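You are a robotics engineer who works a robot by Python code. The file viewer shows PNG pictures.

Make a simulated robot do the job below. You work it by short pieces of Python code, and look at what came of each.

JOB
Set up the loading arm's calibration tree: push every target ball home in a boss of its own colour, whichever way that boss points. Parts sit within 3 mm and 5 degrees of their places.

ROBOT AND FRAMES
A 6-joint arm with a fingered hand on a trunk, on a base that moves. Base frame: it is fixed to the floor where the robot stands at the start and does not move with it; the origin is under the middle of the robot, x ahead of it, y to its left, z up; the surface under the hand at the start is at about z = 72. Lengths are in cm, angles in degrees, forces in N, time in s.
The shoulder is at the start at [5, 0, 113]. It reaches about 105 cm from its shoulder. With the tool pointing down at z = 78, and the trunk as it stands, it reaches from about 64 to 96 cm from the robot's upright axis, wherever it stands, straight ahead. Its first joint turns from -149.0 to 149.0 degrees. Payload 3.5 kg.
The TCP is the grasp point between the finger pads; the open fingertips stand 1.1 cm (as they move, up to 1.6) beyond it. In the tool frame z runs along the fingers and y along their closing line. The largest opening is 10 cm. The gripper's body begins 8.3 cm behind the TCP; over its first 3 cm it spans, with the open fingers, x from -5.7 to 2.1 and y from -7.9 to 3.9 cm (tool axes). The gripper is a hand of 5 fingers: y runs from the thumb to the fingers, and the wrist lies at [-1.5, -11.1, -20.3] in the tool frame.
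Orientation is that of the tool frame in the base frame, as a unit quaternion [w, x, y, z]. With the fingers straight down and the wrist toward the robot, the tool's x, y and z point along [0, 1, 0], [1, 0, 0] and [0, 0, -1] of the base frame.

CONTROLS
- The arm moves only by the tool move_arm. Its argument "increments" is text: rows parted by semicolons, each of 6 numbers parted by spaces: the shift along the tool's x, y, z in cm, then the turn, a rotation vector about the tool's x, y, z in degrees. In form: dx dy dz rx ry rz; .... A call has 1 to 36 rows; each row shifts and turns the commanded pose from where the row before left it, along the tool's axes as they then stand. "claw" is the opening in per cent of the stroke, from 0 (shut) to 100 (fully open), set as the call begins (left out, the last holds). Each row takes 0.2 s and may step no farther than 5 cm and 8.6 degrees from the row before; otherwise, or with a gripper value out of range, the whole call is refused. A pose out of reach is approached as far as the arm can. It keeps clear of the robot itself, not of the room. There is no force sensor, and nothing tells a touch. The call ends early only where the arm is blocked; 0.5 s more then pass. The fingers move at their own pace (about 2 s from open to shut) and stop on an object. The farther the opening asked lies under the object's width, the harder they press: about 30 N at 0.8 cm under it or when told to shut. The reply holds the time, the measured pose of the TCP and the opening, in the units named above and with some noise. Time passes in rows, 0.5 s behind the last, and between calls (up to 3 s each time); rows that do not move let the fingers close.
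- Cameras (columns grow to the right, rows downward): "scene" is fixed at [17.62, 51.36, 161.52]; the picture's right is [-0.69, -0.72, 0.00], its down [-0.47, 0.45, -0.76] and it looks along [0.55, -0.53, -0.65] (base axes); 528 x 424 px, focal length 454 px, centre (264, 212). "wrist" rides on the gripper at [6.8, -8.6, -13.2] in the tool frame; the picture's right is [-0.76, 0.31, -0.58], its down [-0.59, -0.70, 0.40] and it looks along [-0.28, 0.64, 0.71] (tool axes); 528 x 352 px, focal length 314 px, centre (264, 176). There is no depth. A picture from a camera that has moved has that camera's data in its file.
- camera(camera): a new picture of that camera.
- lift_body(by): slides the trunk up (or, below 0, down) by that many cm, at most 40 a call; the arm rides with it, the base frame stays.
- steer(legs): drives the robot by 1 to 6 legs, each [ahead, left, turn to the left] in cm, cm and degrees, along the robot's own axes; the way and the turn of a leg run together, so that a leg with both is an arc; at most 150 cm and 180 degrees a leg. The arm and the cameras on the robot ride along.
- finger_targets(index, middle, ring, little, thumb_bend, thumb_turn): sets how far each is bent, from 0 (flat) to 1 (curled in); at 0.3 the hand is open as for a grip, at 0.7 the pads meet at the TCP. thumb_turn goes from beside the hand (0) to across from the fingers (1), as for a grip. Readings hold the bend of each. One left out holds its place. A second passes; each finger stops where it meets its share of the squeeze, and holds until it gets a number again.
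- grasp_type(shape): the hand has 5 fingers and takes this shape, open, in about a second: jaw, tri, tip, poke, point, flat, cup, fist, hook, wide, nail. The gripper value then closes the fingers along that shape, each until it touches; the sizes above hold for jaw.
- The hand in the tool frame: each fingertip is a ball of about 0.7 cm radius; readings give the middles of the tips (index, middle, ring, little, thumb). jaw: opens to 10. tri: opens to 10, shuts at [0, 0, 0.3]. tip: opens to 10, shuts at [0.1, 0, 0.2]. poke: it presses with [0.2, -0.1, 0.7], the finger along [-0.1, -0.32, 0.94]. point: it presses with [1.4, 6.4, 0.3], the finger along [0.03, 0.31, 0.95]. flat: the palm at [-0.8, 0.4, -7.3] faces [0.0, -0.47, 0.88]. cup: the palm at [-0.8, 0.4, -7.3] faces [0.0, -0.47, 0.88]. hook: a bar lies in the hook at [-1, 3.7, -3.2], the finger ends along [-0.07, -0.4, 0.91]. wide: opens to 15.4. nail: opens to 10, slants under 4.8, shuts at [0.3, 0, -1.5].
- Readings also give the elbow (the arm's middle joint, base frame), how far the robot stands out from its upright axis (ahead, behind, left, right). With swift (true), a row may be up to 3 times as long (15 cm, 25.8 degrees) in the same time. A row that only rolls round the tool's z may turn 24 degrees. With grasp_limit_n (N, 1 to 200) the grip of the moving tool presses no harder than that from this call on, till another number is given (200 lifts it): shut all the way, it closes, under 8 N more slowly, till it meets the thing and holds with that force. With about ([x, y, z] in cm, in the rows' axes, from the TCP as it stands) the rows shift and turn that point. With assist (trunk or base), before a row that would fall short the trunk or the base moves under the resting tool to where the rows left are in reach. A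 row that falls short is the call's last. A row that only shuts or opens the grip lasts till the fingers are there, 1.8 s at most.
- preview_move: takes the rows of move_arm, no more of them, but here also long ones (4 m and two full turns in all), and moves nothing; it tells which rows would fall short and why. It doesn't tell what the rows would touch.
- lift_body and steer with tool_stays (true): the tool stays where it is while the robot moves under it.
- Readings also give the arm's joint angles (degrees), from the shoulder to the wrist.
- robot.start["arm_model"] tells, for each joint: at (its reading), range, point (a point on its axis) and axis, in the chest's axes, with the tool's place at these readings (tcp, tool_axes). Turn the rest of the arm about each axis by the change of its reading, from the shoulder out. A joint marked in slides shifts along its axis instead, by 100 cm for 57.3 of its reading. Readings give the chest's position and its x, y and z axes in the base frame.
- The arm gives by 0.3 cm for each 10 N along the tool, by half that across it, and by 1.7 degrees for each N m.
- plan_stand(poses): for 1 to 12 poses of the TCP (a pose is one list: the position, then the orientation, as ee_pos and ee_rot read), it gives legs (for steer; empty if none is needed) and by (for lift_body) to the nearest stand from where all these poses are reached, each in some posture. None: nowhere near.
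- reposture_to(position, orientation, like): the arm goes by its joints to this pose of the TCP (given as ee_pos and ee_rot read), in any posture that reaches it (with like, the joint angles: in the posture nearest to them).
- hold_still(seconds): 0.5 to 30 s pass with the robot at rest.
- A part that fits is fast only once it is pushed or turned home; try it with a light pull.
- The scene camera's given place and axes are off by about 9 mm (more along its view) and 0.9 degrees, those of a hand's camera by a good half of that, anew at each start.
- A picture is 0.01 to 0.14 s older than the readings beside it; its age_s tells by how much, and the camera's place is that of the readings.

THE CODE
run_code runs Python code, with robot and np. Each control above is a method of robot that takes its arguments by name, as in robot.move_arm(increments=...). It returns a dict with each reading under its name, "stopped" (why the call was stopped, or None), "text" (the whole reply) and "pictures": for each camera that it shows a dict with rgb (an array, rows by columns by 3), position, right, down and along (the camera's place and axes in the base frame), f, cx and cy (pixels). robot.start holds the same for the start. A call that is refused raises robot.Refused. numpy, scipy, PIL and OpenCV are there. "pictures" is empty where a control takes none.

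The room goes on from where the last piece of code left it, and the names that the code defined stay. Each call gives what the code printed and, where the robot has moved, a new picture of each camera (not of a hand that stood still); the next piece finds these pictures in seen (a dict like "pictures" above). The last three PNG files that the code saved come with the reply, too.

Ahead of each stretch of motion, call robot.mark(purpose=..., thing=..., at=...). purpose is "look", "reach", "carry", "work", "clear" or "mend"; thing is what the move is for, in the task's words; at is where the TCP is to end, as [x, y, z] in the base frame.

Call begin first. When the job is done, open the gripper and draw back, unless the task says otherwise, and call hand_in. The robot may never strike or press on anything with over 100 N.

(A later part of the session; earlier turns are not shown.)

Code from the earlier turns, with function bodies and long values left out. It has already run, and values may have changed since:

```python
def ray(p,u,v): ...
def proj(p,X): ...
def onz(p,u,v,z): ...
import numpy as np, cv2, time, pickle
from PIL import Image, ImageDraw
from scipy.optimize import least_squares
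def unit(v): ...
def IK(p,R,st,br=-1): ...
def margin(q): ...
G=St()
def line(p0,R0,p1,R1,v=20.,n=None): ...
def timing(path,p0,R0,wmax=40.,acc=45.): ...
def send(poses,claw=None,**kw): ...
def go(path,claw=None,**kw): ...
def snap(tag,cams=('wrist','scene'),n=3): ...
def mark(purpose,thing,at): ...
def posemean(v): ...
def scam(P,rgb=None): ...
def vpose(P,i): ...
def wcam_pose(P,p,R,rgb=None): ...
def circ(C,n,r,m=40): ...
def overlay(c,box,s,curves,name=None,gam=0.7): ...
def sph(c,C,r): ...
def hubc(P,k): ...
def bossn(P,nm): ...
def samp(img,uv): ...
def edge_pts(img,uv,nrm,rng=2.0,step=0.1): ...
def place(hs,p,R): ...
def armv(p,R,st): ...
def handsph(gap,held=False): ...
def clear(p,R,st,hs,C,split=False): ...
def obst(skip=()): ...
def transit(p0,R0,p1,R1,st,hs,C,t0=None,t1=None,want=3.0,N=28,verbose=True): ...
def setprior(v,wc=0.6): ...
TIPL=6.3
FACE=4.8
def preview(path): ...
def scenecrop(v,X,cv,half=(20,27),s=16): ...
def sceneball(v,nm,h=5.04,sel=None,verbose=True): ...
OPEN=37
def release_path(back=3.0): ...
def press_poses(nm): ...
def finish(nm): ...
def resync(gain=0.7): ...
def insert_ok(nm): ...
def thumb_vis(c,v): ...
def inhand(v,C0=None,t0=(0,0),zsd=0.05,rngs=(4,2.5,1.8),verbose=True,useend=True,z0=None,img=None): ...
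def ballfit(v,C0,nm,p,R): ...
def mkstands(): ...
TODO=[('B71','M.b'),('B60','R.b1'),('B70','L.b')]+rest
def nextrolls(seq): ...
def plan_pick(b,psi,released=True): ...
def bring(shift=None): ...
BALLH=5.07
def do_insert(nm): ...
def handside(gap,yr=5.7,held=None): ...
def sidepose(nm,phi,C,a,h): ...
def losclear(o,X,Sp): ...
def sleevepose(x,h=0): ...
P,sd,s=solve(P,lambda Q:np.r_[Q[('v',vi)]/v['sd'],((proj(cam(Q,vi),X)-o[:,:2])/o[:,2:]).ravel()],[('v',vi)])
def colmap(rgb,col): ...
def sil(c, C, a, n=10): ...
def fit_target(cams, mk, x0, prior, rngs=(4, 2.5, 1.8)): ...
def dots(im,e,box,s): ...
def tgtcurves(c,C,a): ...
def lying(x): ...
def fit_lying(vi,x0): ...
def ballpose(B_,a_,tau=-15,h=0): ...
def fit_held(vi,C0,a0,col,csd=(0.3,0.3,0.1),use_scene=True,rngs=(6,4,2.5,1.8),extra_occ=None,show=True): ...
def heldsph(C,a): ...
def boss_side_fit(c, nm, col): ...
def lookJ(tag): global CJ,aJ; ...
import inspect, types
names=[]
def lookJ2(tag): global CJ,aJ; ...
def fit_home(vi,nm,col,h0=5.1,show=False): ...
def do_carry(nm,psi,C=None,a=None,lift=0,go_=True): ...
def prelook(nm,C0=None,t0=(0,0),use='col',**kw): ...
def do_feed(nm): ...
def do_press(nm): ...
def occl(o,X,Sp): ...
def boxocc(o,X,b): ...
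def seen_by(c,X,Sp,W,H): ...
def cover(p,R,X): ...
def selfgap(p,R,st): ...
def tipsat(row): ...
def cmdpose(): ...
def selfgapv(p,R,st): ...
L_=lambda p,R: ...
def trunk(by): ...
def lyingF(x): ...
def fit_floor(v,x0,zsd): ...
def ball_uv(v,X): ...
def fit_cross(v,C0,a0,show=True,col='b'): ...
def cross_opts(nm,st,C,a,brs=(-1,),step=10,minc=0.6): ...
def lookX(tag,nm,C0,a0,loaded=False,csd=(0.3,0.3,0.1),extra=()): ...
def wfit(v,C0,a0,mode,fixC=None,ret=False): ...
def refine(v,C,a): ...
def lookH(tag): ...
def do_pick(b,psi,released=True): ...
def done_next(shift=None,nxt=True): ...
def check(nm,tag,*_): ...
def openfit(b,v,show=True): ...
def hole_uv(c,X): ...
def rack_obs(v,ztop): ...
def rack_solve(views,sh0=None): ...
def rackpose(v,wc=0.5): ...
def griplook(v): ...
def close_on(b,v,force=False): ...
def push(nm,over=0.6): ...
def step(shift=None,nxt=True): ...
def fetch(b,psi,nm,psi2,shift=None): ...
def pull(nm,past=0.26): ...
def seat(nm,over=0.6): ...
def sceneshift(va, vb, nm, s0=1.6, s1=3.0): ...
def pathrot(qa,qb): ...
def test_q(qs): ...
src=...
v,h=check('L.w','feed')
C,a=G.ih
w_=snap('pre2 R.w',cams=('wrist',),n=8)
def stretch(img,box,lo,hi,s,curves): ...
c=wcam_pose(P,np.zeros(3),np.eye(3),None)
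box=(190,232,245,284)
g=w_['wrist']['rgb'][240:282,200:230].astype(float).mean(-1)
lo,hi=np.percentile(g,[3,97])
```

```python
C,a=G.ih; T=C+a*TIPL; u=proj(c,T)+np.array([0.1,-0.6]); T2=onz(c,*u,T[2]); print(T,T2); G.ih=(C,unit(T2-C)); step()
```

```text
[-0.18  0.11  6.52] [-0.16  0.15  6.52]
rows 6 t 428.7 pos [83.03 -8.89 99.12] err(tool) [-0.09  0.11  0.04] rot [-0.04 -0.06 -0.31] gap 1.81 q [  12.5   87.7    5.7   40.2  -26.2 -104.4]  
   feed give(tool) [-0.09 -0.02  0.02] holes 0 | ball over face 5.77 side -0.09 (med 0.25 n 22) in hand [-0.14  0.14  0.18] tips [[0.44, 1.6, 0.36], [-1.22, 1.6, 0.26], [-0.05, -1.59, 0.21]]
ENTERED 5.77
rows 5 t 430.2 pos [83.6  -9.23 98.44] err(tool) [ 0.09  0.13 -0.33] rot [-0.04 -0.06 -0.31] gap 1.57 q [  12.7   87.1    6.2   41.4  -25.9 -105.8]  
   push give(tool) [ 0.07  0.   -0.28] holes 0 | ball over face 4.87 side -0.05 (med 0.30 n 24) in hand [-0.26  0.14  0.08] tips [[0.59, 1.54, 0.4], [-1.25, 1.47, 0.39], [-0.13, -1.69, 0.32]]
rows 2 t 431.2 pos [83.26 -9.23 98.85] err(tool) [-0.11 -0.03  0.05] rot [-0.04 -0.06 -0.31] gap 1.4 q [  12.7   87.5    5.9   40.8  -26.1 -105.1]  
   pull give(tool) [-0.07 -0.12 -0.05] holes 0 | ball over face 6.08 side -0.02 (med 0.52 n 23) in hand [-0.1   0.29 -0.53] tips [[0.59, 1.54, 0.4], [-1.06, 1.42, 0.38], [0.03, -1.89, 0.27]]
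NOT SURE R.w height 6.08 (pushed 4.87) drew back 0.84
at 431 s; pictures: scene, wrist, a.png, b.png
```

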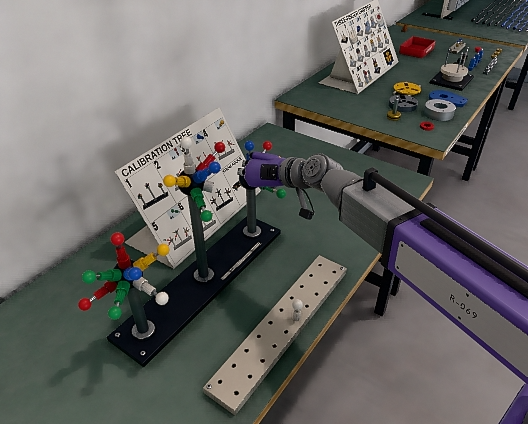

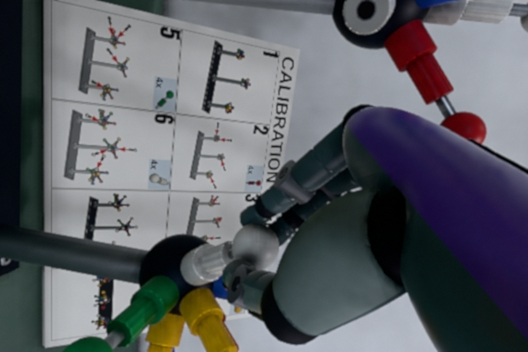

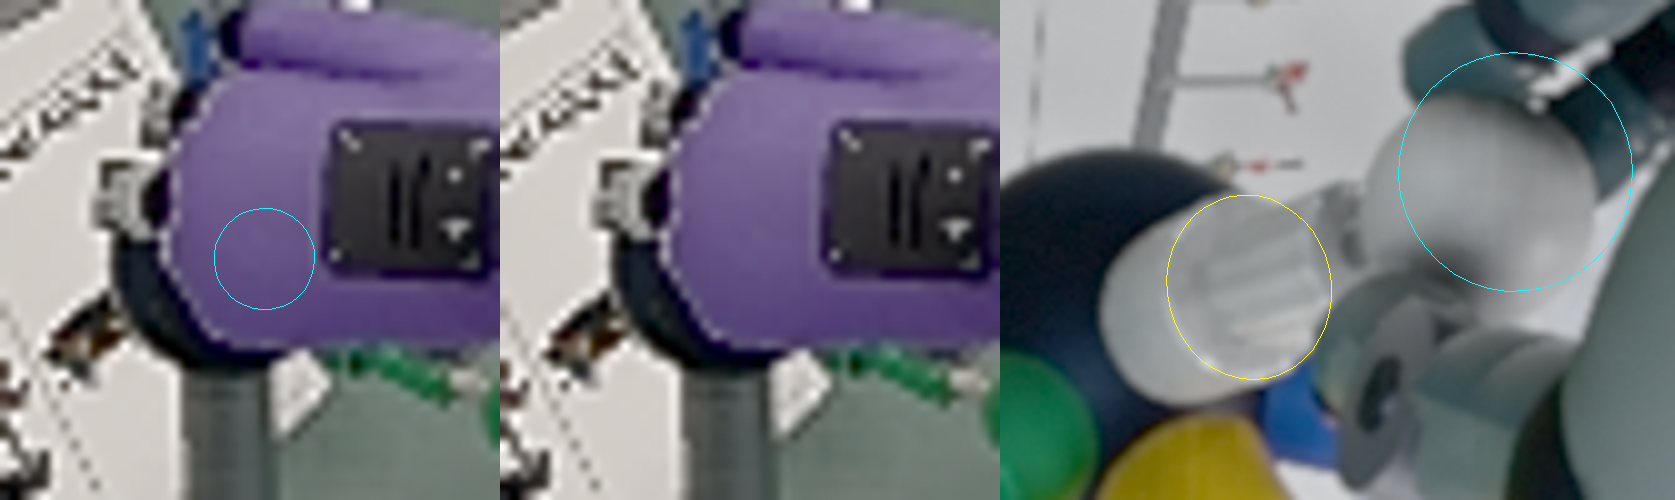

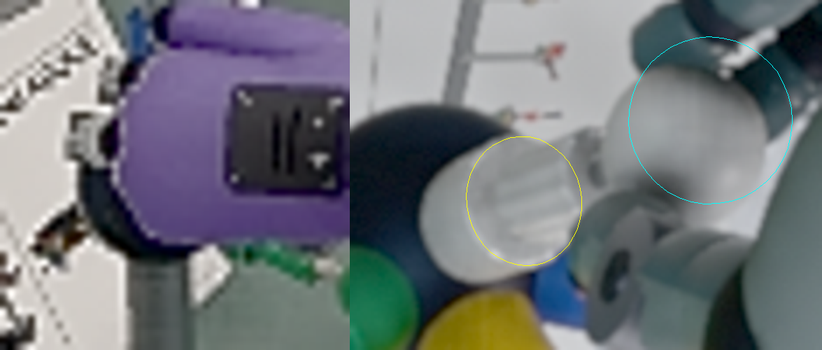

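```python
def circfit(c,X,r,okf=None,rngs=(5,2.5,1.6),gmin=6):
    for rng in rngs:
        S=sph(c,X,r); S=np.concatenate([S[:-1],(S[:-1]+S[1:])/2+ (((S[:-1]+S[1:])/2-X)*0.0032)]); uv=proj(c,S); u0=proj(c,X); nn=unit(uv-u0); e,g=edge_pts(c['rgb'],uv,nn,rng); ok=g>gmin
        if okf is not None: ok&=okf(uv,nn)
        w=np.sqrt(np.minimum(g,25)/25)
        s=least_squares(lambda x:np.r_[(((uv+x[:2]+nn*x[2]-e)*nn).sum(1)*w)[ok],(x[2]-0.3)*1.0],np.zeros(3),loss='cauchy',f_scale=0.3)
        X=c['position']+unit(ray(c,*(u0+s.x[:2])))*np.linalg.norm(X-c['position'])
    return X,e[ok],np.median(np.abs(s.fun)),s.x[2]
def height2(v,nm,C0):
    p,R=posemean(v); c=wcam_pose(P,np.zeros(3),np.eye(3),v['wrist']['rgb']); vis=thumb_vis(c,v); H=R.T@(hubc(P,nm[0])-p); n_=R.T@bossn(P,nm)
    g=v['wrist']['rgb'].astype(float).mean(-1)[...,None]*np.ones(3)
    dark=lambda uv,nn:(samp(g,uv-nn*4)[:,0]<32)&(samp(g,uv+nn*4)[:,0]>70)
    H2,eh,mh,bh=circfit(c,H,3.0,dark); B2,eb,mb,bb=circfit(c,C0,1.2,lambda uv,nn:vis(uv))
    d=unit(B2-c['position']); t=np.linalg.lstsq(np.c_[n_,-d],c['position']-H2,rcond=None)[0]; B3=H2+n_*t[0]
    print(v['tag'],'hub shift',(H2-H).round(2),'n',len(eh),'med %.2f bias %.2f'%(mh,bh),'| ball med %.2f n %d bias %.2f'%(mb,len(eb),bb),'height %.2f'%(t[0]-FACE),'in hand',B3.round(2),'miss %.2f'%np.linalg.norm(np.cross(B3-c['position'],d)))
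    box=(130,210,295,310); return t[0]-FACE,np.array(dots(overlay(c,box,3,[(sph(c,H2,3),'red'),(sph(c,B2,1.2),'cyan')],gam=0.55),np.r_[eh,eb],box,3))
out=[height2(w_,'R.w',np.array([-0.17,0.12,0.15])) for w_ in G.views[-3:]]
ref=[w_ for w_ in G.views if w_['tag'] in('feed L.w','push L.w','pull L.w')][-3:]
out2=[height2(w_,'L.w',np.array([-0.1,0.12,0.1])) for w_ in ref]
Image.fromarray(np.concatenate([np.concatenate([o[1] for o in oo],1) for oo in(out,out2)],0)).save('a.png')
```

```text
feed R.w hub shift [-0.05  0.02 -0.02] n 20 med 0.08 bias 0.26 | ball med 0.22 n 50 bias 0.62 height 5.72 in hand [-0.1   0.21  0.21] miss 0.06
push R.w hub shift [ 0.03 -0.09  0.04] n 21 med 0.06 bias 0.25 | ball med 0.33 n 49 bias 0.83 height 5.06 in hand [-0.19  0.07 -0.05] miss 0.01
pull R.w hub shift [ 0.04 -0.03  0.02] n 22 med 0.09 bias 0.40 | ball med 0.19 n 50 bias 0.72 height 5.34 in hand [-0.03  0.28  0.23] miss 0.25
feed L.w hub shift [-0.09 -0.01 -0.02] n 18 med 0.06 bias 0.47 | ball med 0.13 n 47 bias 0.60 height 5.55 in hand [-0.09  0.22  0.43] miss 0.15
push L.w hub shift [-0.07 -0.01 -0.01] n 18 med 0.09 bias 0.53 | ball med 0.15 n 47 bias 0.72 height 5.02 in hand [-0.12  0.17 -0.01] miss 0.04
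pull L.w hub shift [-0.05 -0.02 -0.01] n 19 med 0.06 bias 0.59 | ball med 0.10 n 49 bias 0.71 height 5.03 in hand [-0.1   0.16  0.07] miss 0.05
at 431 s; pictures: a.png
```

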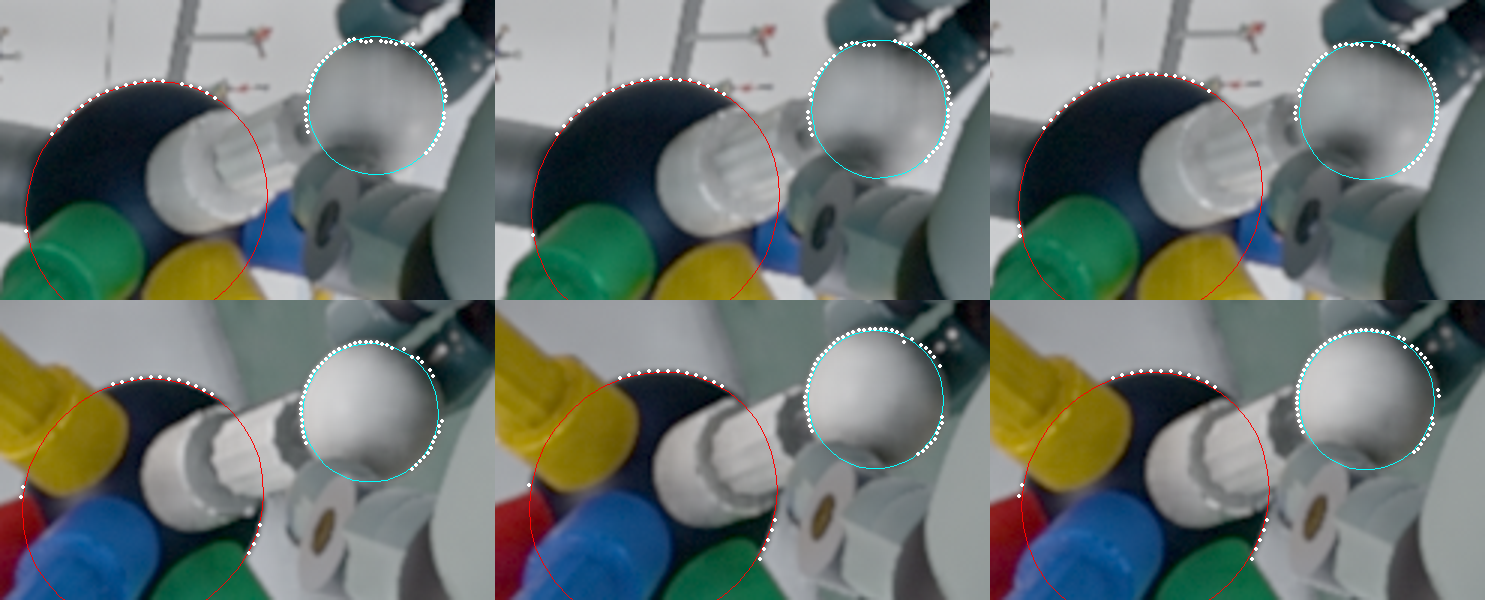

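```python
nm='R.w'; n=bossn(P,nm); v=G.views[-1]; p,R=posemean(v); c=wcam_pose(P,np.zeros(3),np.eye(3),v['wrist']['rgb']); vis=thumb_vis(c,v)
B2=circfit(c,np.array([-0.17,0.12,0.15]),1.2,lambda uv,nn:vis(uv))[0]; d=unit(B2-c['position']); B3=np.array([-0.03,0.28,0.23]); miss=B3-(c['position']+d*((B3-c['position'])@d)); print(miss)
pb=G.pc-n*0.97+G.Rc@(miss*[0.5,0.5,0])
mark('work','push the white target ball home again and try it',G.pc-n*0.3)
r=send(timing(line(G.pc,G.Rc,pb,G.Rc,v=2.5),G.pc,G.Rc)+[(pb,G.Rc)]*2); print(G.tips[[0,1,4]].tolist())
v=snap('push R.w'); h,im=height2(v,nm,np.array([-0.2,0.08,0.0])); Image.fromarray(im).resize((990,600),Image.LANCZOS).save('a.png')
print('meas-cmd',v['Rc'].T@(posemean(v)[0]-v['pc']))
```

```text
[ 0.19  0.16 -0.  ]
rows 5 t 432.3 pos [83.88 -9.22 98.22] err(tool) [ 0.08  0.2  -0.15] rot [ 0.01 -0.04 -0.22] gap 1.4 q [  12.7   86.9    6.3   41.7  -25.8 -106. ]  
[[0.66, 1.45, 0.41], [-1.11, 1.49, 0.43], [-0.04, -1.68, 0.26]]
push R.w hub shift [ 0.06 -0.07  0.04] n 21 med 0.11 bias 0.47 | ball med 0.28 n 37 bias 1.00 height 5.10 in hand [-0.23  0.06 -0.34] miss 0.00
meas-cmd [ 0.03  0.07 -0.12]
at 432 s; pictures: scene, wrist, a.png
```

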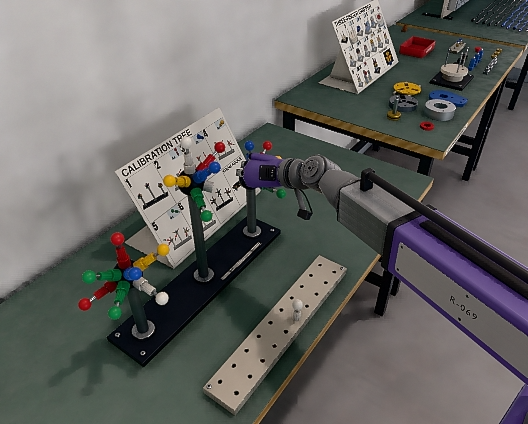

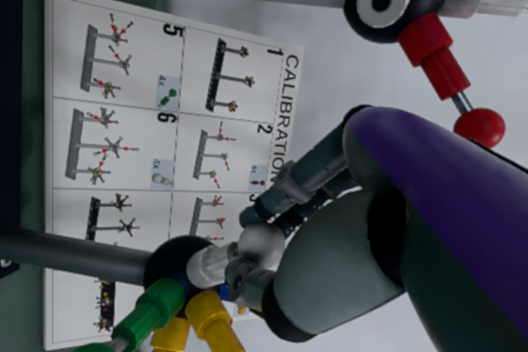

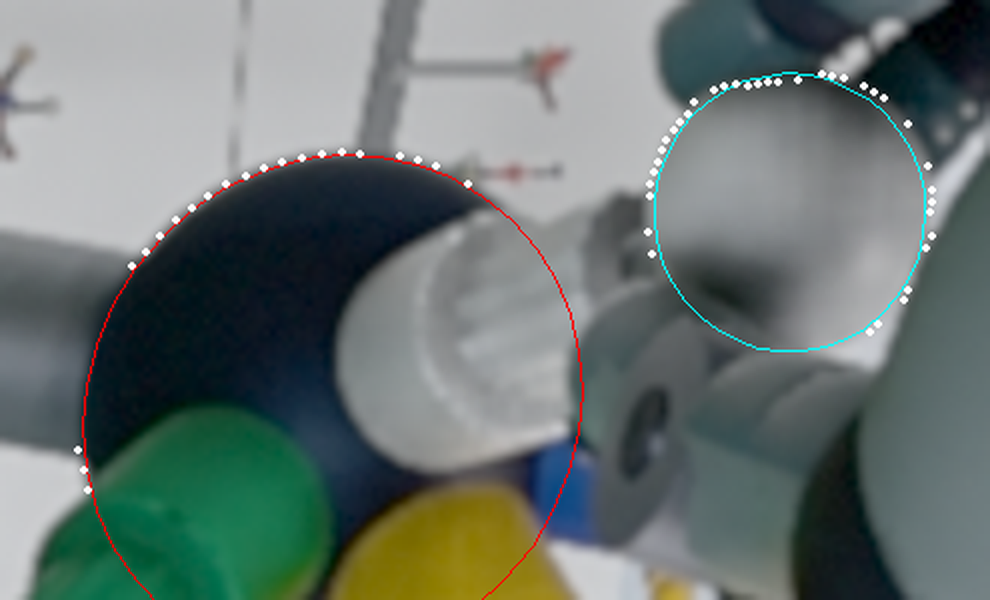

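```python
pu=G.pc+n*0.5
r=send([((G.pc+pu)/2,G.Rc),(pu,G.Rc)]); print(G.tips[[0,1,4]].tolist())
v=snap('pull R.w',n=4); h,im=height2(v,nm,np.array([-0.22,0.06,-0.25])); Image.fromarray(im).resize((990,600),Image.LANCZOS).save('a.png')
print('meas-cmd',v['Rc'].T@(posemean(v)[0]-v['pc']))
```

```text
rows 2 t 433.2 pos [83.77 -9.32 98.31] err(tool) [-0.    0.07  0.27] rot [ 0.    0.04 -0.33] gap 1.35 q [  12.7   87.1    6.2   41.2  -25.9 -105.5]  
[[0.68, 1.46, 0.38], [-1.11, 1.49, 0.43], [-0.05, -1.69, 0.36]]
pull R.w hub shift [ 0.01 -0.04  0.02] n 22 med 0.06 bias 0.52 | ball med 0.22 n 40 bias 1.22 height 5.10 in hand [-0.23  0.07 -0.27] miss 0.03
meas-cmd [-0.02  0.09  0.28]
at 433 s; pictures: scene, wrist, a.png
```

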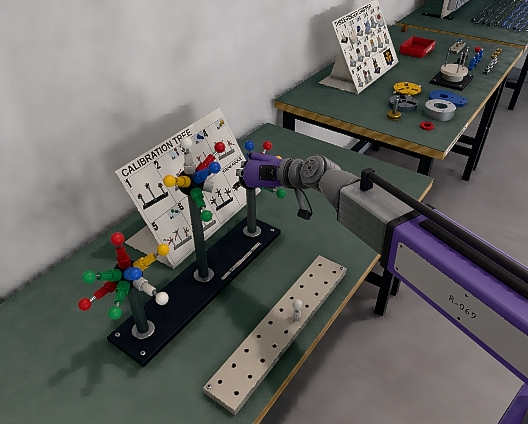

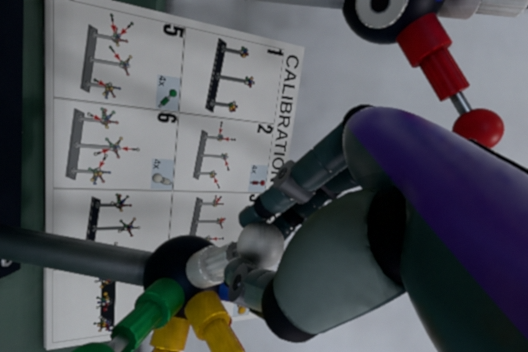

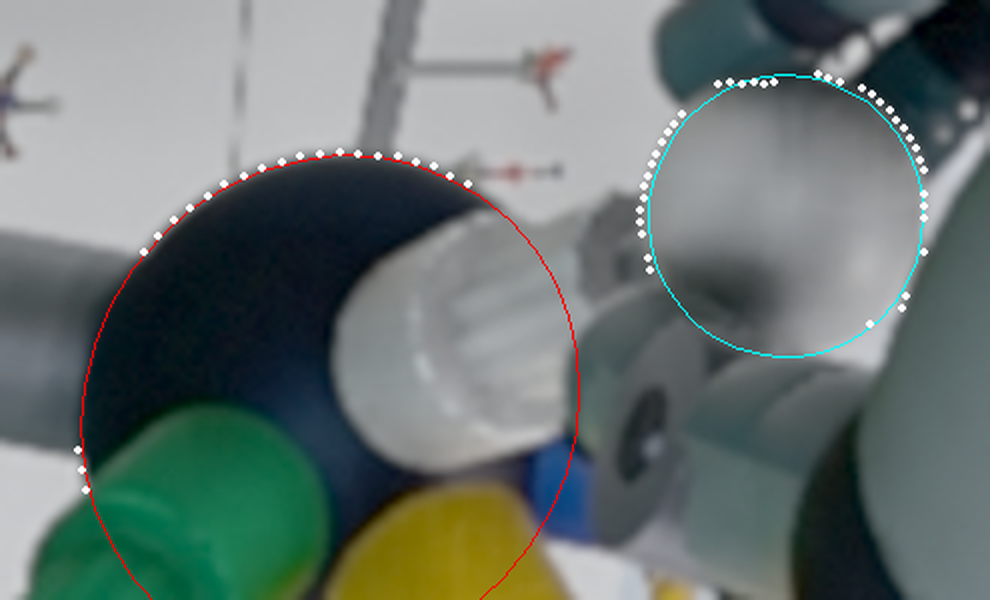

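```python
done_next()
```

```text
cmd drift [0.02 0.02 0.04] 0.04
B50 M.w2 [-45, -50]
transit len 30 (direct 29) rot 56 (direct 56) clear [ 1.6  2.3  3.   3.7  5.1  6.4  8.1 10.1 11.2  9.   6.8  4.9  3.4  2. ] min 1.6 margin [130.6  40.5   3.5 125.7  44.7  69.8] bend max -26
pick B50 q [ 16.4  75.5   2.8  38.2 -67.6 -84.4] clear at rack 4.30
rows 1 t 434.7 pos [83.5  -9.27 98.58] err(tool) [-0.08 -0.06 -0.08] rot [ 0.01 -0.04 -0.22] gap 3.69 q [  12.7   87.2    6.1   41.1  -25.9 -105.5]  
rows 13 t 437.6 pos [60.23 -0.36 79.55] err(tool) [ 0.03  0.05 -0.07] rot [ 0.22 -0.07  0.11] gap 3.73 q [ 16.3  75.7   2.6  38.  -67.5 -84. ]  
ball in open hand [-0.02  0.23  0.13] med 0.15 n 27 bias 0.37 by readings [-0.    0.25  0.13]
rows 2 t 438.5 pos [60.19 -0.35 79.69] err(tool) [ 0.05  0.01 -0.1 ] rot [ 0.22 -0.07  0.11] gap 1.87 q [ 16.2  75.9   2.6  37.9 -67.5 -83.8]  
tips [[0.6, 1.7, 0.41], [-1.13, 1.57, 0.38], [-0.05, -1.86, 0.31]]
in hand C [ 0.01 -0.    0.26] tilt deg [-0.49  2.1 ] tip [-0.05  0.23  6.55] bias 0.75 med 0.17 n 29/37
ball by rack [-0.    0.16  0.26] holes 8
grip ok
transit len 24 (direct 23) rot 105 (direct 105) clear [ 1.9  3.2  4.7  6.4  8.3 10.4 12.8 12.8 11.4 10.1  8.7  6.4  4.7  3.4] min 1.9 margin [119.7  27.6   3.6  23.   15.6  30.7] bend max -70
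q at standoff [  18.6   66.2   12.3  141.3  -98.4 -141.7] home [  15.2   67.9   13.3  142.4  -95.1 -143.1]
rows 20 t 443.2 pos [ 76.38  -2.03 100.13] err(tool) [-0.16 -0.06 -0.01] rot [ 0.24  0.24 -0.08] gap 1.69 q [  18.6   66.4   12.2  141.1  -98.2 -141.6]  
   M.w2 res [ 0.05 -0.04] rms 9.5 con 196 ang 24 
   true-cmd (tool) [ 0.01 -0.13  0.06] [ 0.12  0.1  -0.  ] holes 1
in hand C [0.02 0.09 0.23] tilt deg [-0.46  0.05] tip [-0.03  0.09  6.53] bias 0.81 med 0.23 n 28/32
   tips [[0.69, 1.69, 0.37], [-1.13, 1.4, 0.42], [0.17, -1.74, 0.18]] tip-hole (tool) [ 0.13 -0.23 -2.74] axis off 0.4
at 443 s; pictures: scene, wrist, c.png, a.png
```

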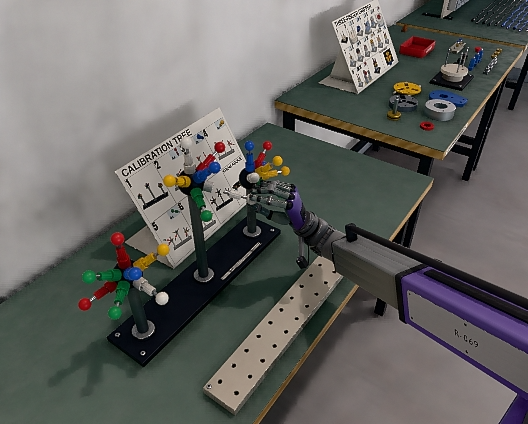

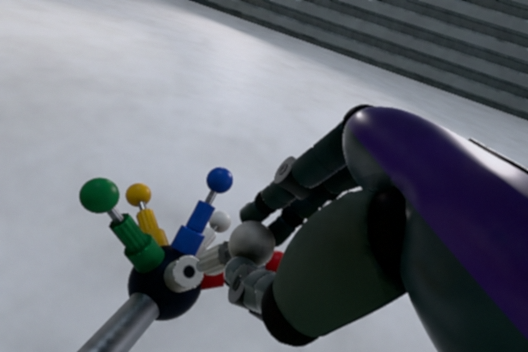

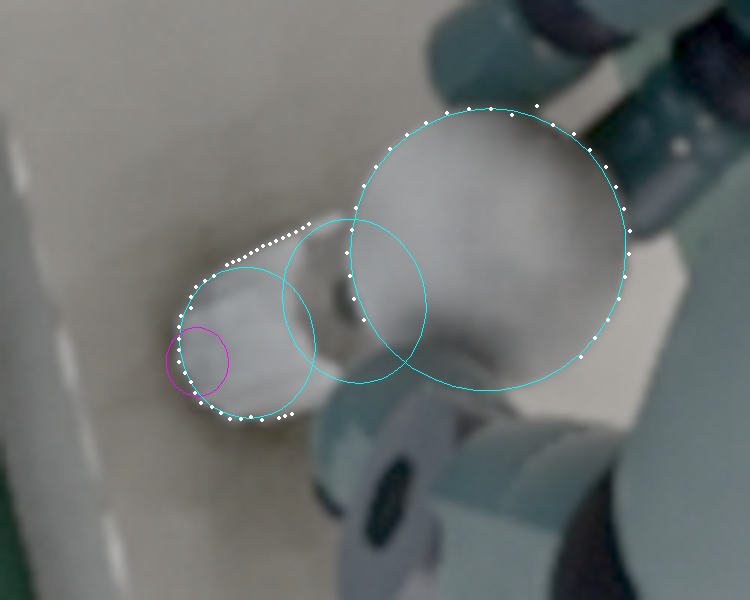

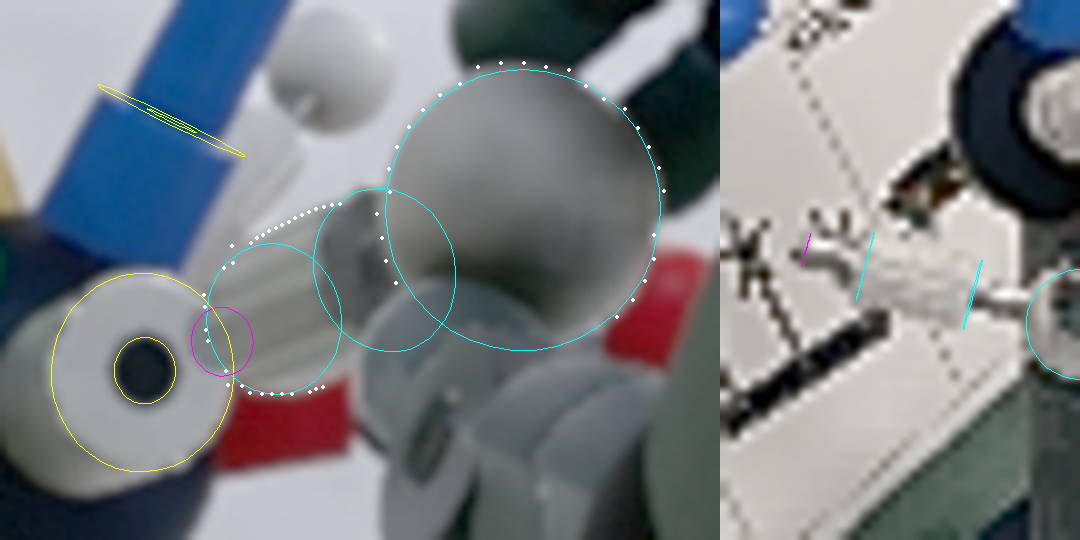

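```python
nm='M.w2'; n=bossn(P,nm); v=G.views[G.vpre]; w_=snap('pre2 M.w2',cams=('wrist','scene'),n=8); G.views.pop()
c=wcam_pose(P,np.zeros(3),np.eye(3),None); box=(178,232,240,286); g=w_['wrist']['rgb'][240:282,195:230].astype(float).mean(-1); lo,hi=np.percentile(g,[3,97]); print(lo,hi)
p,R=vpose(P,G.vpre); Ft=R.T@(hubc(P,'M')+n*FACE-p)
Image.fromarray(np.concatenate([stretch(w_['wrist']['rgb'],box,lo,hi+5,13,[]),stretch(w_['wrist']['rgb'],box,lo,hi+5,13,tgtcurves(c,*G.ih)+[(circ(Ft,R.T@n,0.4),'yellow'),(circ(Ft,R.T@n,1.2),'yellow')])],1)).save('a.png')
scenecrop(w_,p+R@(G.ih[0]+G.ih[1]*5),tgtcurves(scam(P),p+R@G.ih[0],R@G.ih[1])+[(circ(hubc(P,'M')+n*FACE,n,1.2),'yellow')],half=(26,16),s=15).save('b.png')
print(inhand(w_|{'tips':v['tips']},z0=0.23))
```

```text
24.50583333333333 161.87000000000003
in hand C [0.02 0.08 0.22] tilt deg [-0.53  0.06] tip [-0.03  0.09  6.52] bias 0.77 med 0.23 n 28/32
(array([0.02, 0.08, 0.22]), array([-0.01,  0.  ,  1.  ]))
at 443 s; pictures: a.png, b.png
```

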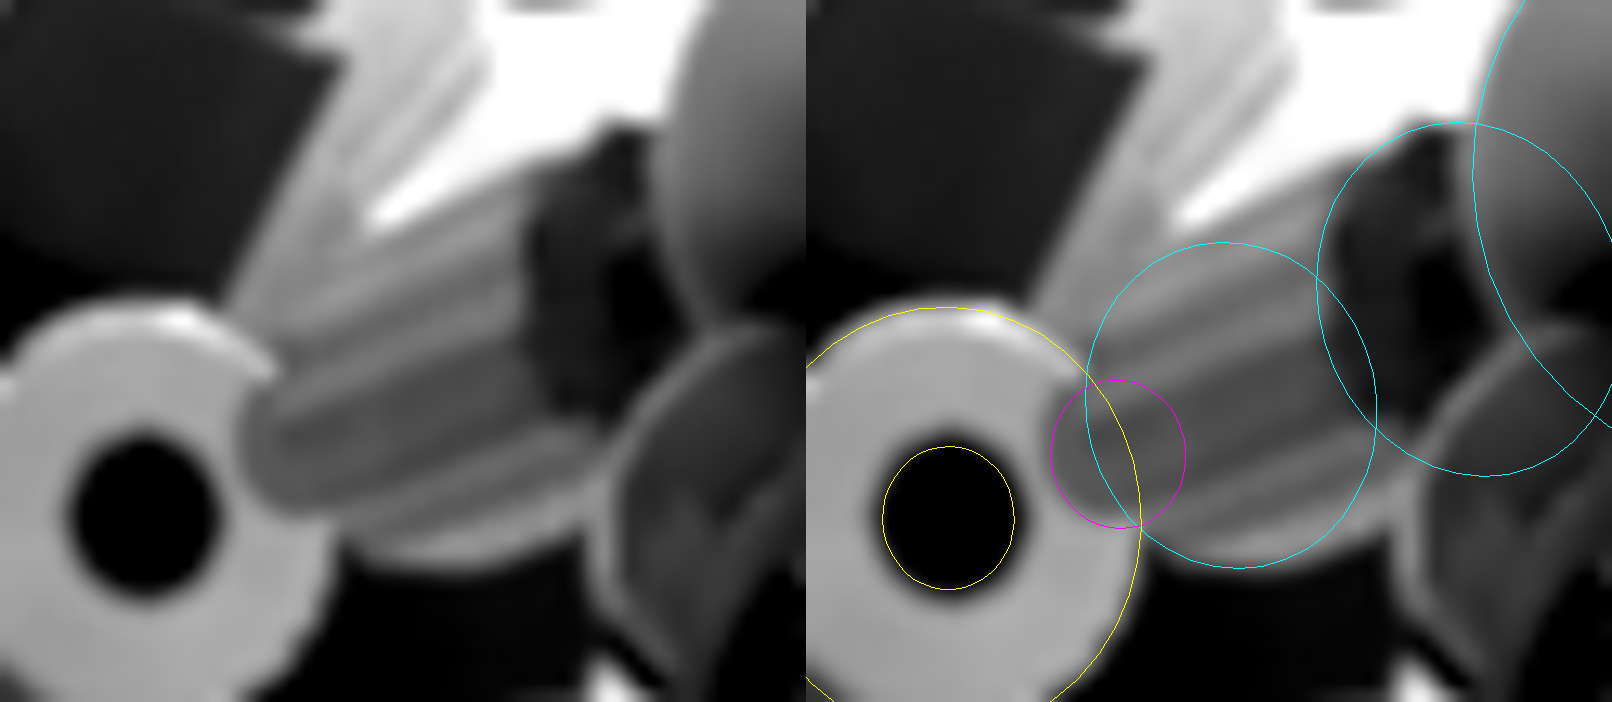

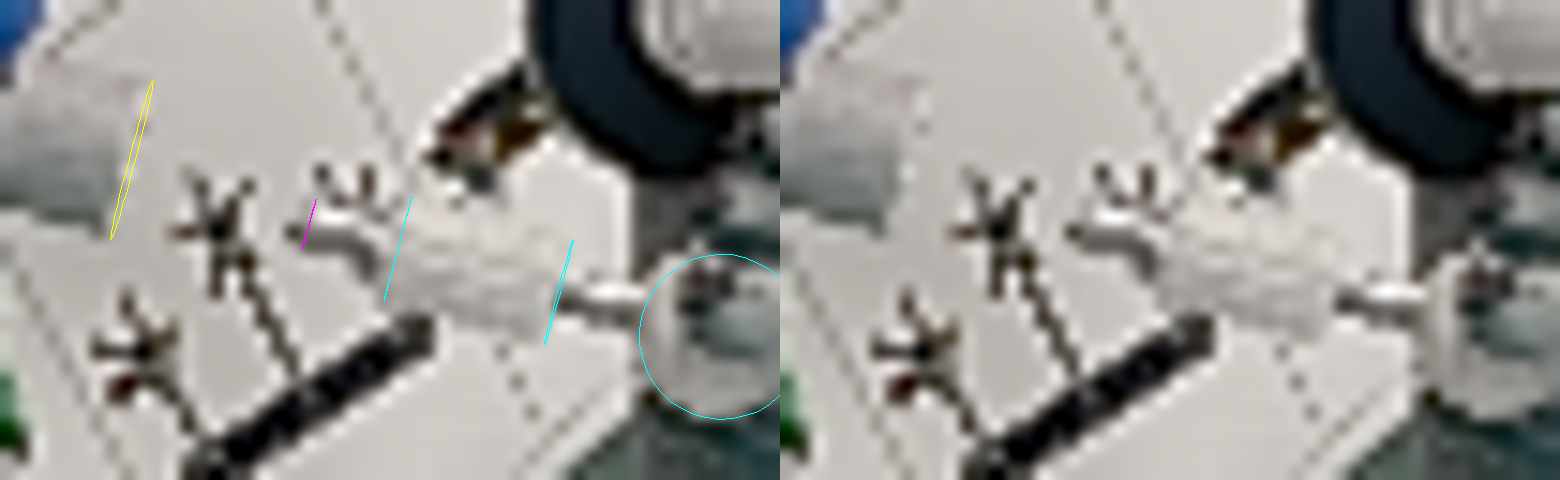

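```python
C,a=G.ih; T=C+a*TIPL; u=proj(c,T)+np.array([-0.7,-0.3]); T2=onz(c,*u,T[2]+0.04); C=onz(c,*proj(c,C),C[2]+0.04); print(T,T2); G.ih=(C,unit(T2-C))
ok=do_feed(nm); h,im=height2(G.views[-1],nm,C); Image.fromarray(im).resize((990,600),Image.LANCZOS).save('b.png')
```

```text
[-0.03  0.09  6.53] [0.01 0.1  6.57]
rows 6 t 444.9 pos [ 78.93   0.19 101.15] err(tool) [ 0.   -0.14  0.26] rot [0.04 0.12 0.09] gap 1.61 q [  16.1   67.7   12.9  142.3  -96.  -142.6]  
   feed give(tool) [0.02 0.03 0.11] holes 0 | ball over face 5.63 side 0.03 (med 0.39 n 26) in hand [0.01 0.1  0.27] tips [[0.57, 1.6, 0.45], [-1.13, 1.4, 0.42], [-0.04, -1.65, 0.24]]
ENTERED 5.63
feed M.w2 hub shift [ 0.02 -0.02  0.01] n 31 med 0.05 bias 0.52 | ball med 0.26 n 51 bias 0.52 height 5.68 in hand [-0.    0.07  0.22] miss 0.04
at 445 s; pictures: scene, wrist, a.png, b.png
```

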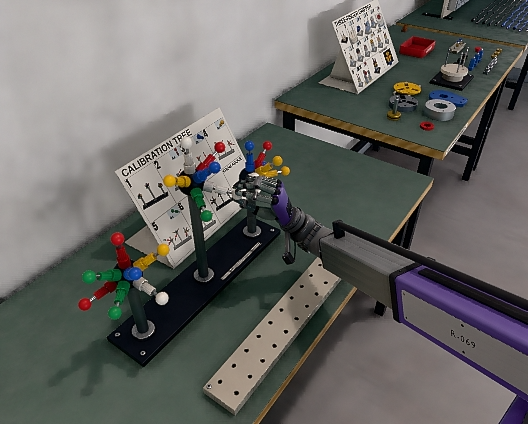

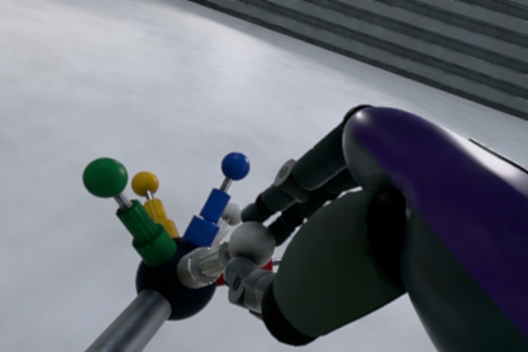

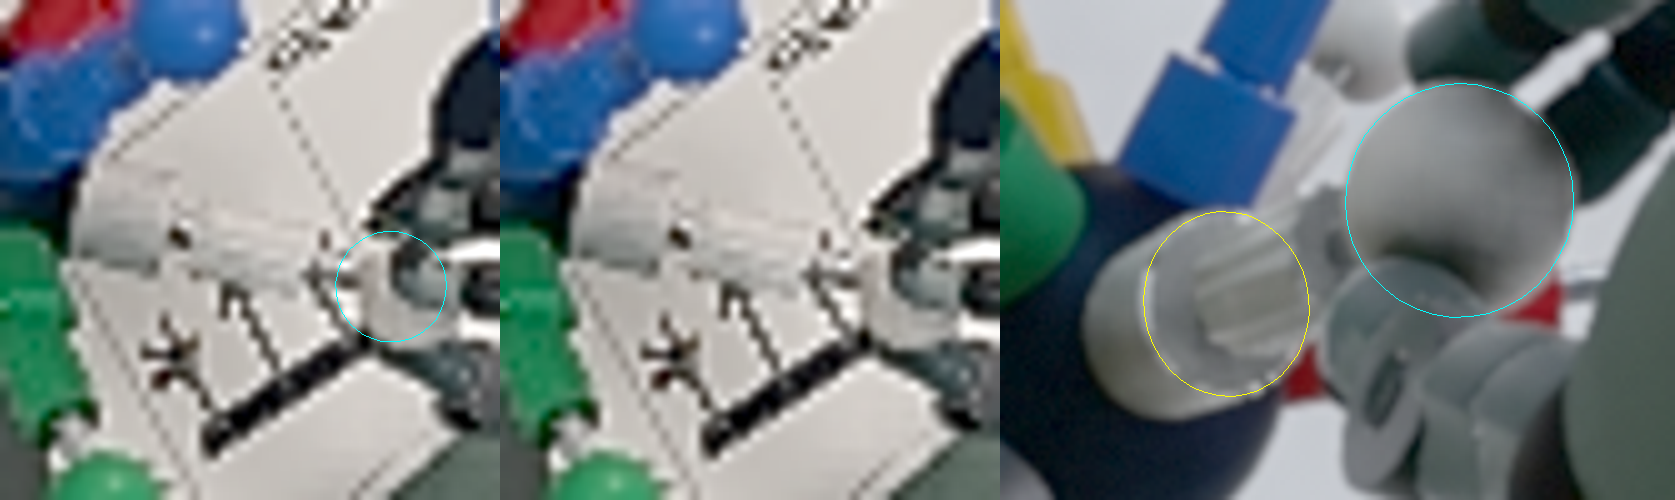

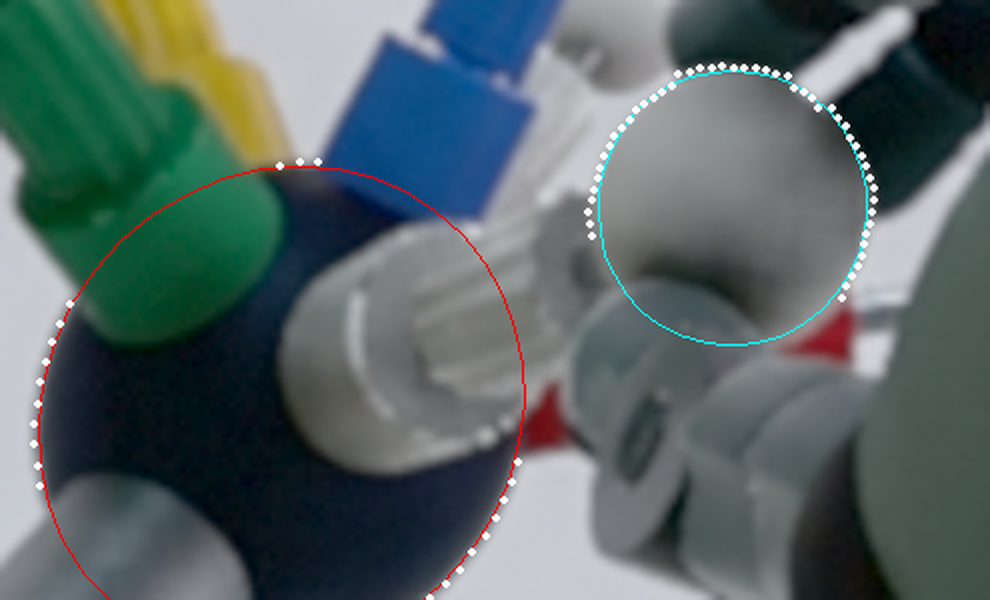

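```python
pf_=G.pc.copy(); pb=pf_-n*(5.72-BALLH+0.6)
r=send(timing(line(G.pc,G.Rc,pb,G.Rc,v=3),G.pc,G.Rc)+[(pb,G.Rc)],grasp_limit_n=200); print(G.tips[[0,1,4]].tolist())
v=snap('push M.w2'); h,im=height2(v,nm,np.array([-0.02,0.08,0.1])); Image.fromarray(im).resize((990,600),Image.LANCZOS).save('a.png')
print('meas-cmd',v['Rc'].T@(posemean(v)[0]-v['pc']),'feed was',G.views[-2]['Rc'].T@(posemean(G.views[-2])[0]-G.views[-2]['pc']))
```

```text
rows 5 t 446.4 pos [ 79.39   0.52 101.4 ] err(tool) [-0.07 -0.06 -0.38] rot [0.06 0.25 0.  ] gap 1.75 q [  15.6   68.    13.1  142.4  -95.4 -142.7]  
[[0.6, 1.43, 0.47], [-1.11, 1.23, 0.31], [0.02, -1.72, 0.2]]
push M.w2 hub shift [-0.02 -0.07  0.02] n 33 med 0.06 bias 0.57 | ball med 0.29 n 48 bias 1.08 height 5.12 in hand [0.05 0.01 0.1 ] miss 0.03
meas-cmd [-0.06 -0.1  -0.38] feed was [ 0.03 -0.11  0.19]
at 446 s; pictures: scene, wrist, a.png
```

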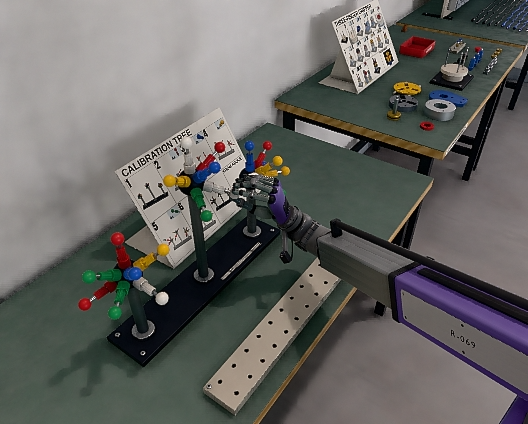

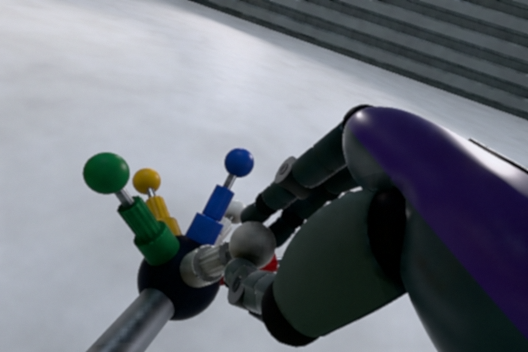

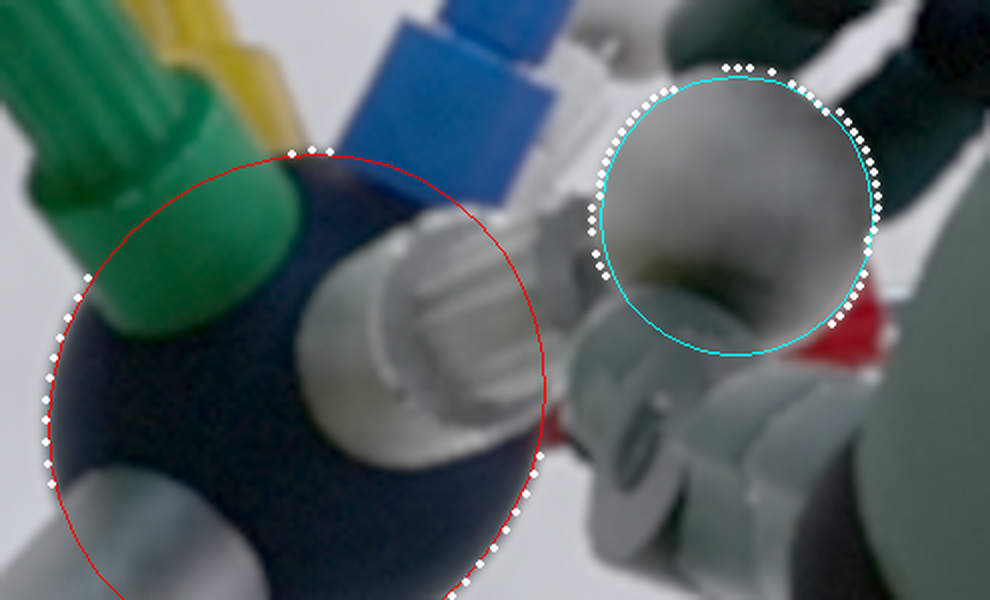

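```python
pu=pb+n*0.82
r=send([((pb+pu)/2,G.Rc),(pu,G.Rc)]); print(G.tips[[0,1,4]].tolist())
v=snap('pull M.w2'); h,im=height2(v,nm,np.array([0.0,0.06,0.22])); Image.fromarray(im).resize((990,600),Image.LANCZOS).save('a.png')
print('meas-cmd',v['Rc'].T@(posemean(v)[0]-v['pc'])); print('scene shift',sceneshift(G.views[-2],v,nm))
```

```text
rows 2 t 447.4 pos [ 79.16   0.52 101.29] err(tool) [ 0.09 -0.08  0.25] rot [0.06 0.25 0.  ] gap 1.43 q [  15.8   67.9   13.   142.4  -95.7 -142.6]  
[[0.74, 1.58, 0.43], [-1.18, 1.36, 0.43], [0.03, -1.73, 0.26]]
pull M.w2 hub shift [ 0.01 -0.03  0.01] n 31 med 0.08 bias 0.60 | ball med 0.25 n 47 bias 0.99 height 5.10 in hand [0.01 0.04 0.31] miss 0.03
meas-cmd [ 0.   -0.09  0.25]
scene shift (np.float64(0.020000000000000573), np.float64(0.11559201344778394))
at 447 s; pictures: scene, wrist, a.png
```

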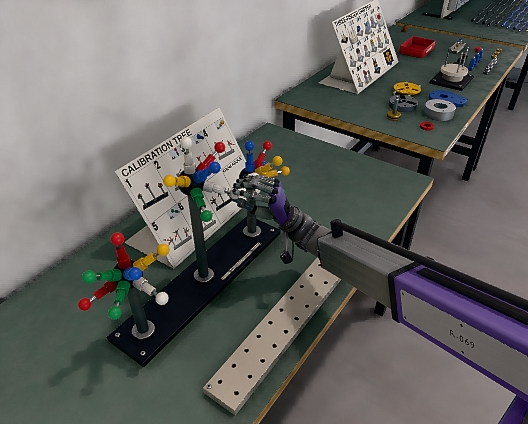

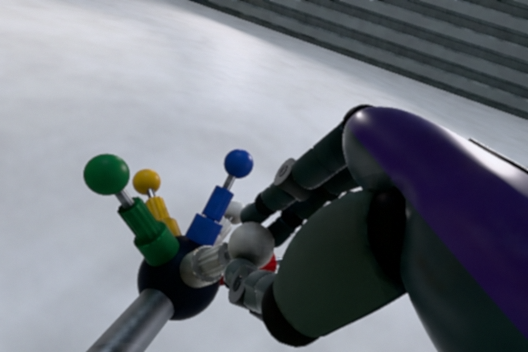

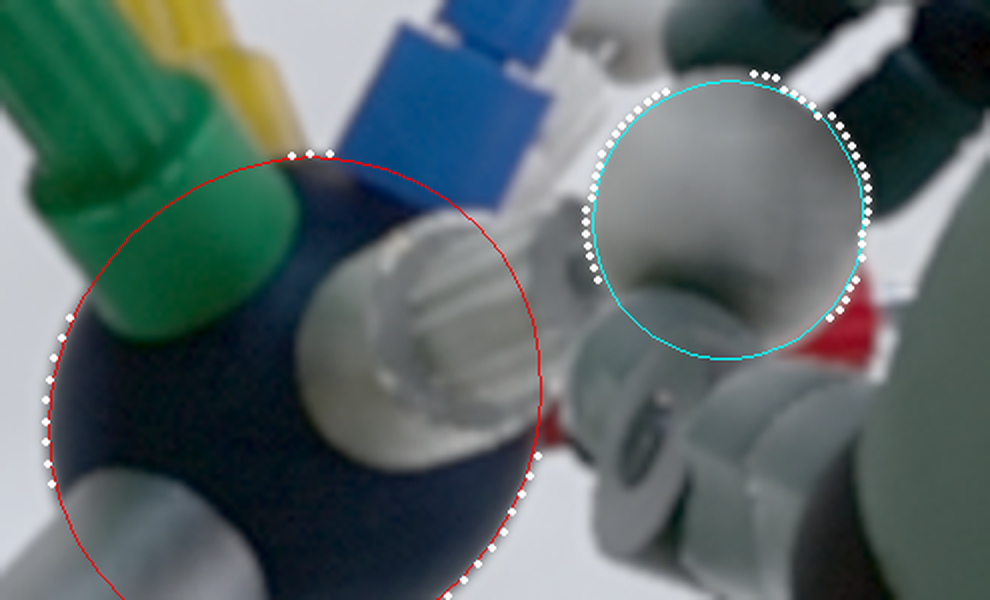

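```python
finish('M.w2'); TODO.pop(0); print(len(G.done),TODO)
pre,p0,t0=release_path(3.0); cs=scam(P); best=[]
BL=np.array([hubc(P,k[0])+bossn(P,k)*(FACE+s) for k in names for s in(BALLH,1.0)])
for dx in np.arange(-22,-7,3):
  for dy in np.arange(-18,1,3):
    for dz in(-3,0,3,6):
        p=G.pc+np.array([dx,dy,dz]); q=IK(p,G.Rc,G.stand)
        if margin(q).min()<1 or selfgap(p,G.Rc,G.stand)<0: continue
        cl=clear(p[None],G.Rc[None],G.stand,handsph(3.8),obst()).min(); Sp=np.r_[place(handsph(3.8),p,G.Rc),armv(p,G.Rc,G.stand)]
        if cl>6: best.append((int(occl(cs['position'],BL,Sp).sum()),round(float(np.linalg.norm([dx,dy,dz])),1),round(float(cl),1),dx,dy,dz))
best.sort(); print(best[:8])
```

```text
20 []
[(0, 11.7, 6.4, np.int64(-10), np.int64(-6), 0), (0, 12.0, 9.1, np.int64(-10), np.int64(-6), 3), (0, 13.0, 7.1, np.int64(-13), np.int64(0), 0), (0, 13.1, 9.6, np.int64(-10), np.int64(-6), 6), (0, 13.3, 7.2, np.int64(-13), np.int64(-3), 0), (0, 13.5, 6.5, np.int64(-10), np.int64(-9), 0), (0, 13.7, 10.0, np.int64(-13), np.int64(-3), 3), (0, 13.8, 9.4, np.int64(-10), np.int64(-9), 3)]
at 447 s; pictures: none, as the robot has not moved
```

```python
p1=G.pc+np.array([-13,-6,4.]); path=pre+transit(p0,G.Rc,p1,G.Rc,G.stand,handsph(3.8),obst(),t0,None)
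assert G.lastclear.min()>1; pv=preview(path); print(pv); assert 'short' not in pv[1]
mark('clear','white target ball, now home',p1)
r=send([(G.pc,G.Rc)],claw=OPEN); r=go(path); print(r['stopped'])
vF=snap('final',n=6); setprior(vF,0.3)
for k in names: sceneball(vF,k,5.07)
cs=scam(P,vF['scene']['rgb']); cv=[(sph(cs,hubc(P,k[0])+bossn(P,k)*(FACE+BALLH),1.2),'cyan') for k in names]
overlay(cs,(70,125,300,330),6,cv,'a.png',gam=0.75)
Image.fromarray(np.clip(vF['wrist']['rgb'],0,255).astype(np.uint8)).resize((1584,1056),Image.LANCZOS).save('b.png')
```

```text
transit len 13 (direct 13) rot 0 (direct 0) clear [ 2.2  3.   3.6  4.1  4.6  5.3  5.9  6.7  7.4  8.2  9.   9.7 10.3 10.9] min 2.2 margin [121.3  28.2  11.4  22.3  13.5  30.1] bend max -98
(7, 'every row is in reach')
rows 1 t 448.9 pos [ 79.02   0.25 101.36] err(tool) [-0.06  0.02 -0.01] rot [0.04 0.12 0.09] gap 3.77 q [  15.9   67.9   13.   142.4  -95.8 -142.6]  
rows 7 t 450.6 pos [ 65.93  -5.79 105.33] err(tool) [-0.03  0.03 -0.11] rot [0.04 0.12 0.09] gap 3.78 q [  25.7   67.8    6.8  139.8 -101.4 -135.6]  
None
scene L.r1 px [ 0.57 -0.09] height 5.05 side px -0.57 px/cm 4.0 med 0.27 n 39
scene L.y px [-0.06  0.08] height 5.05 side px -0.03 px/cm 4.5 med 0.18 n 39
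scene L.g1 px [ 0.52 -0.08] height 4.95 side px -0.04 px/cm 4.4 med 0.13 n 37
scene L.b px [ 0.09 -0.11] height 5.18 side px 0.10 px/cm 0.9 med 0.18 n 38
scene L.w px [-0.05  0.15] height 5.08 side px -0.15 px/cm 4.5 med 0.29 n 39
scene L.g2 px [0.27 0.19] height 5.09 side px 0.31 px/cm 4.5 med 0.18 n 37
scene L.r2 px [ 0.31 -0.14] height 5.01 side px 0.07 px/cm 5.5 med 0.17 n 38
scene M.w1 px [-0.24  0.14] height 5.04 side px 0.26 px/cm 4.3 med 0.45 n 37
scene M.r px [-0.19  0.21] height 5.01 side px 0.01 px/cm 4.5 med 0.09 n 36
scene M.b px [0.04 0.15] height 5.06 side px -0.15 px/cm 3.0 med 0.17 n 38
scene M.y px [0.09 0.07] height 5.03 side px 0.06 px/cm 2.5 med 0.20 n 38
scene M.g px [-0.1  -0.12] height 5.03 side px -0.04 px/cm 4.0 med 0.25 n 37
scene M.w2 px [-0.27  0.06] height 5.02 side px -0.12 px/cm 4.5 med 0.33 n 33
scene R.b1 px [0.24 0.23] height 5.00 side px -0.24 px/cm 3.5 med 0.19 n 36
scene R.r px [ 0.17 -0.04] height 5.10 side px -0.13 px/cm 3.7 med 0.18 n 38
scene R.y1 px [ 0.02 -0.01] height 5.08 side px -0.00 px/cm 3.5 med 0.19 n 39
scene R.w px [0.22 0.01] height 5.55 side px -0.03 px/cm 0.5 med 0.21 n 35
scene R.g px [-0.22 -0.05] height 5.01 side px -0.05 px/cm 3.6 med 0.17 n 39
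scene R.y2 px [ 0.16 -0.04] height 5.12 side px 0.01 px/cm 3.5 med 0.20 n 39
scene R.b2 px [1.67 2.57] height 4.73 side px -3.01 px/cm 1.7 med 0.23 n 33
at 451 s; pictures: scene, wrist, a.png, b.png
```

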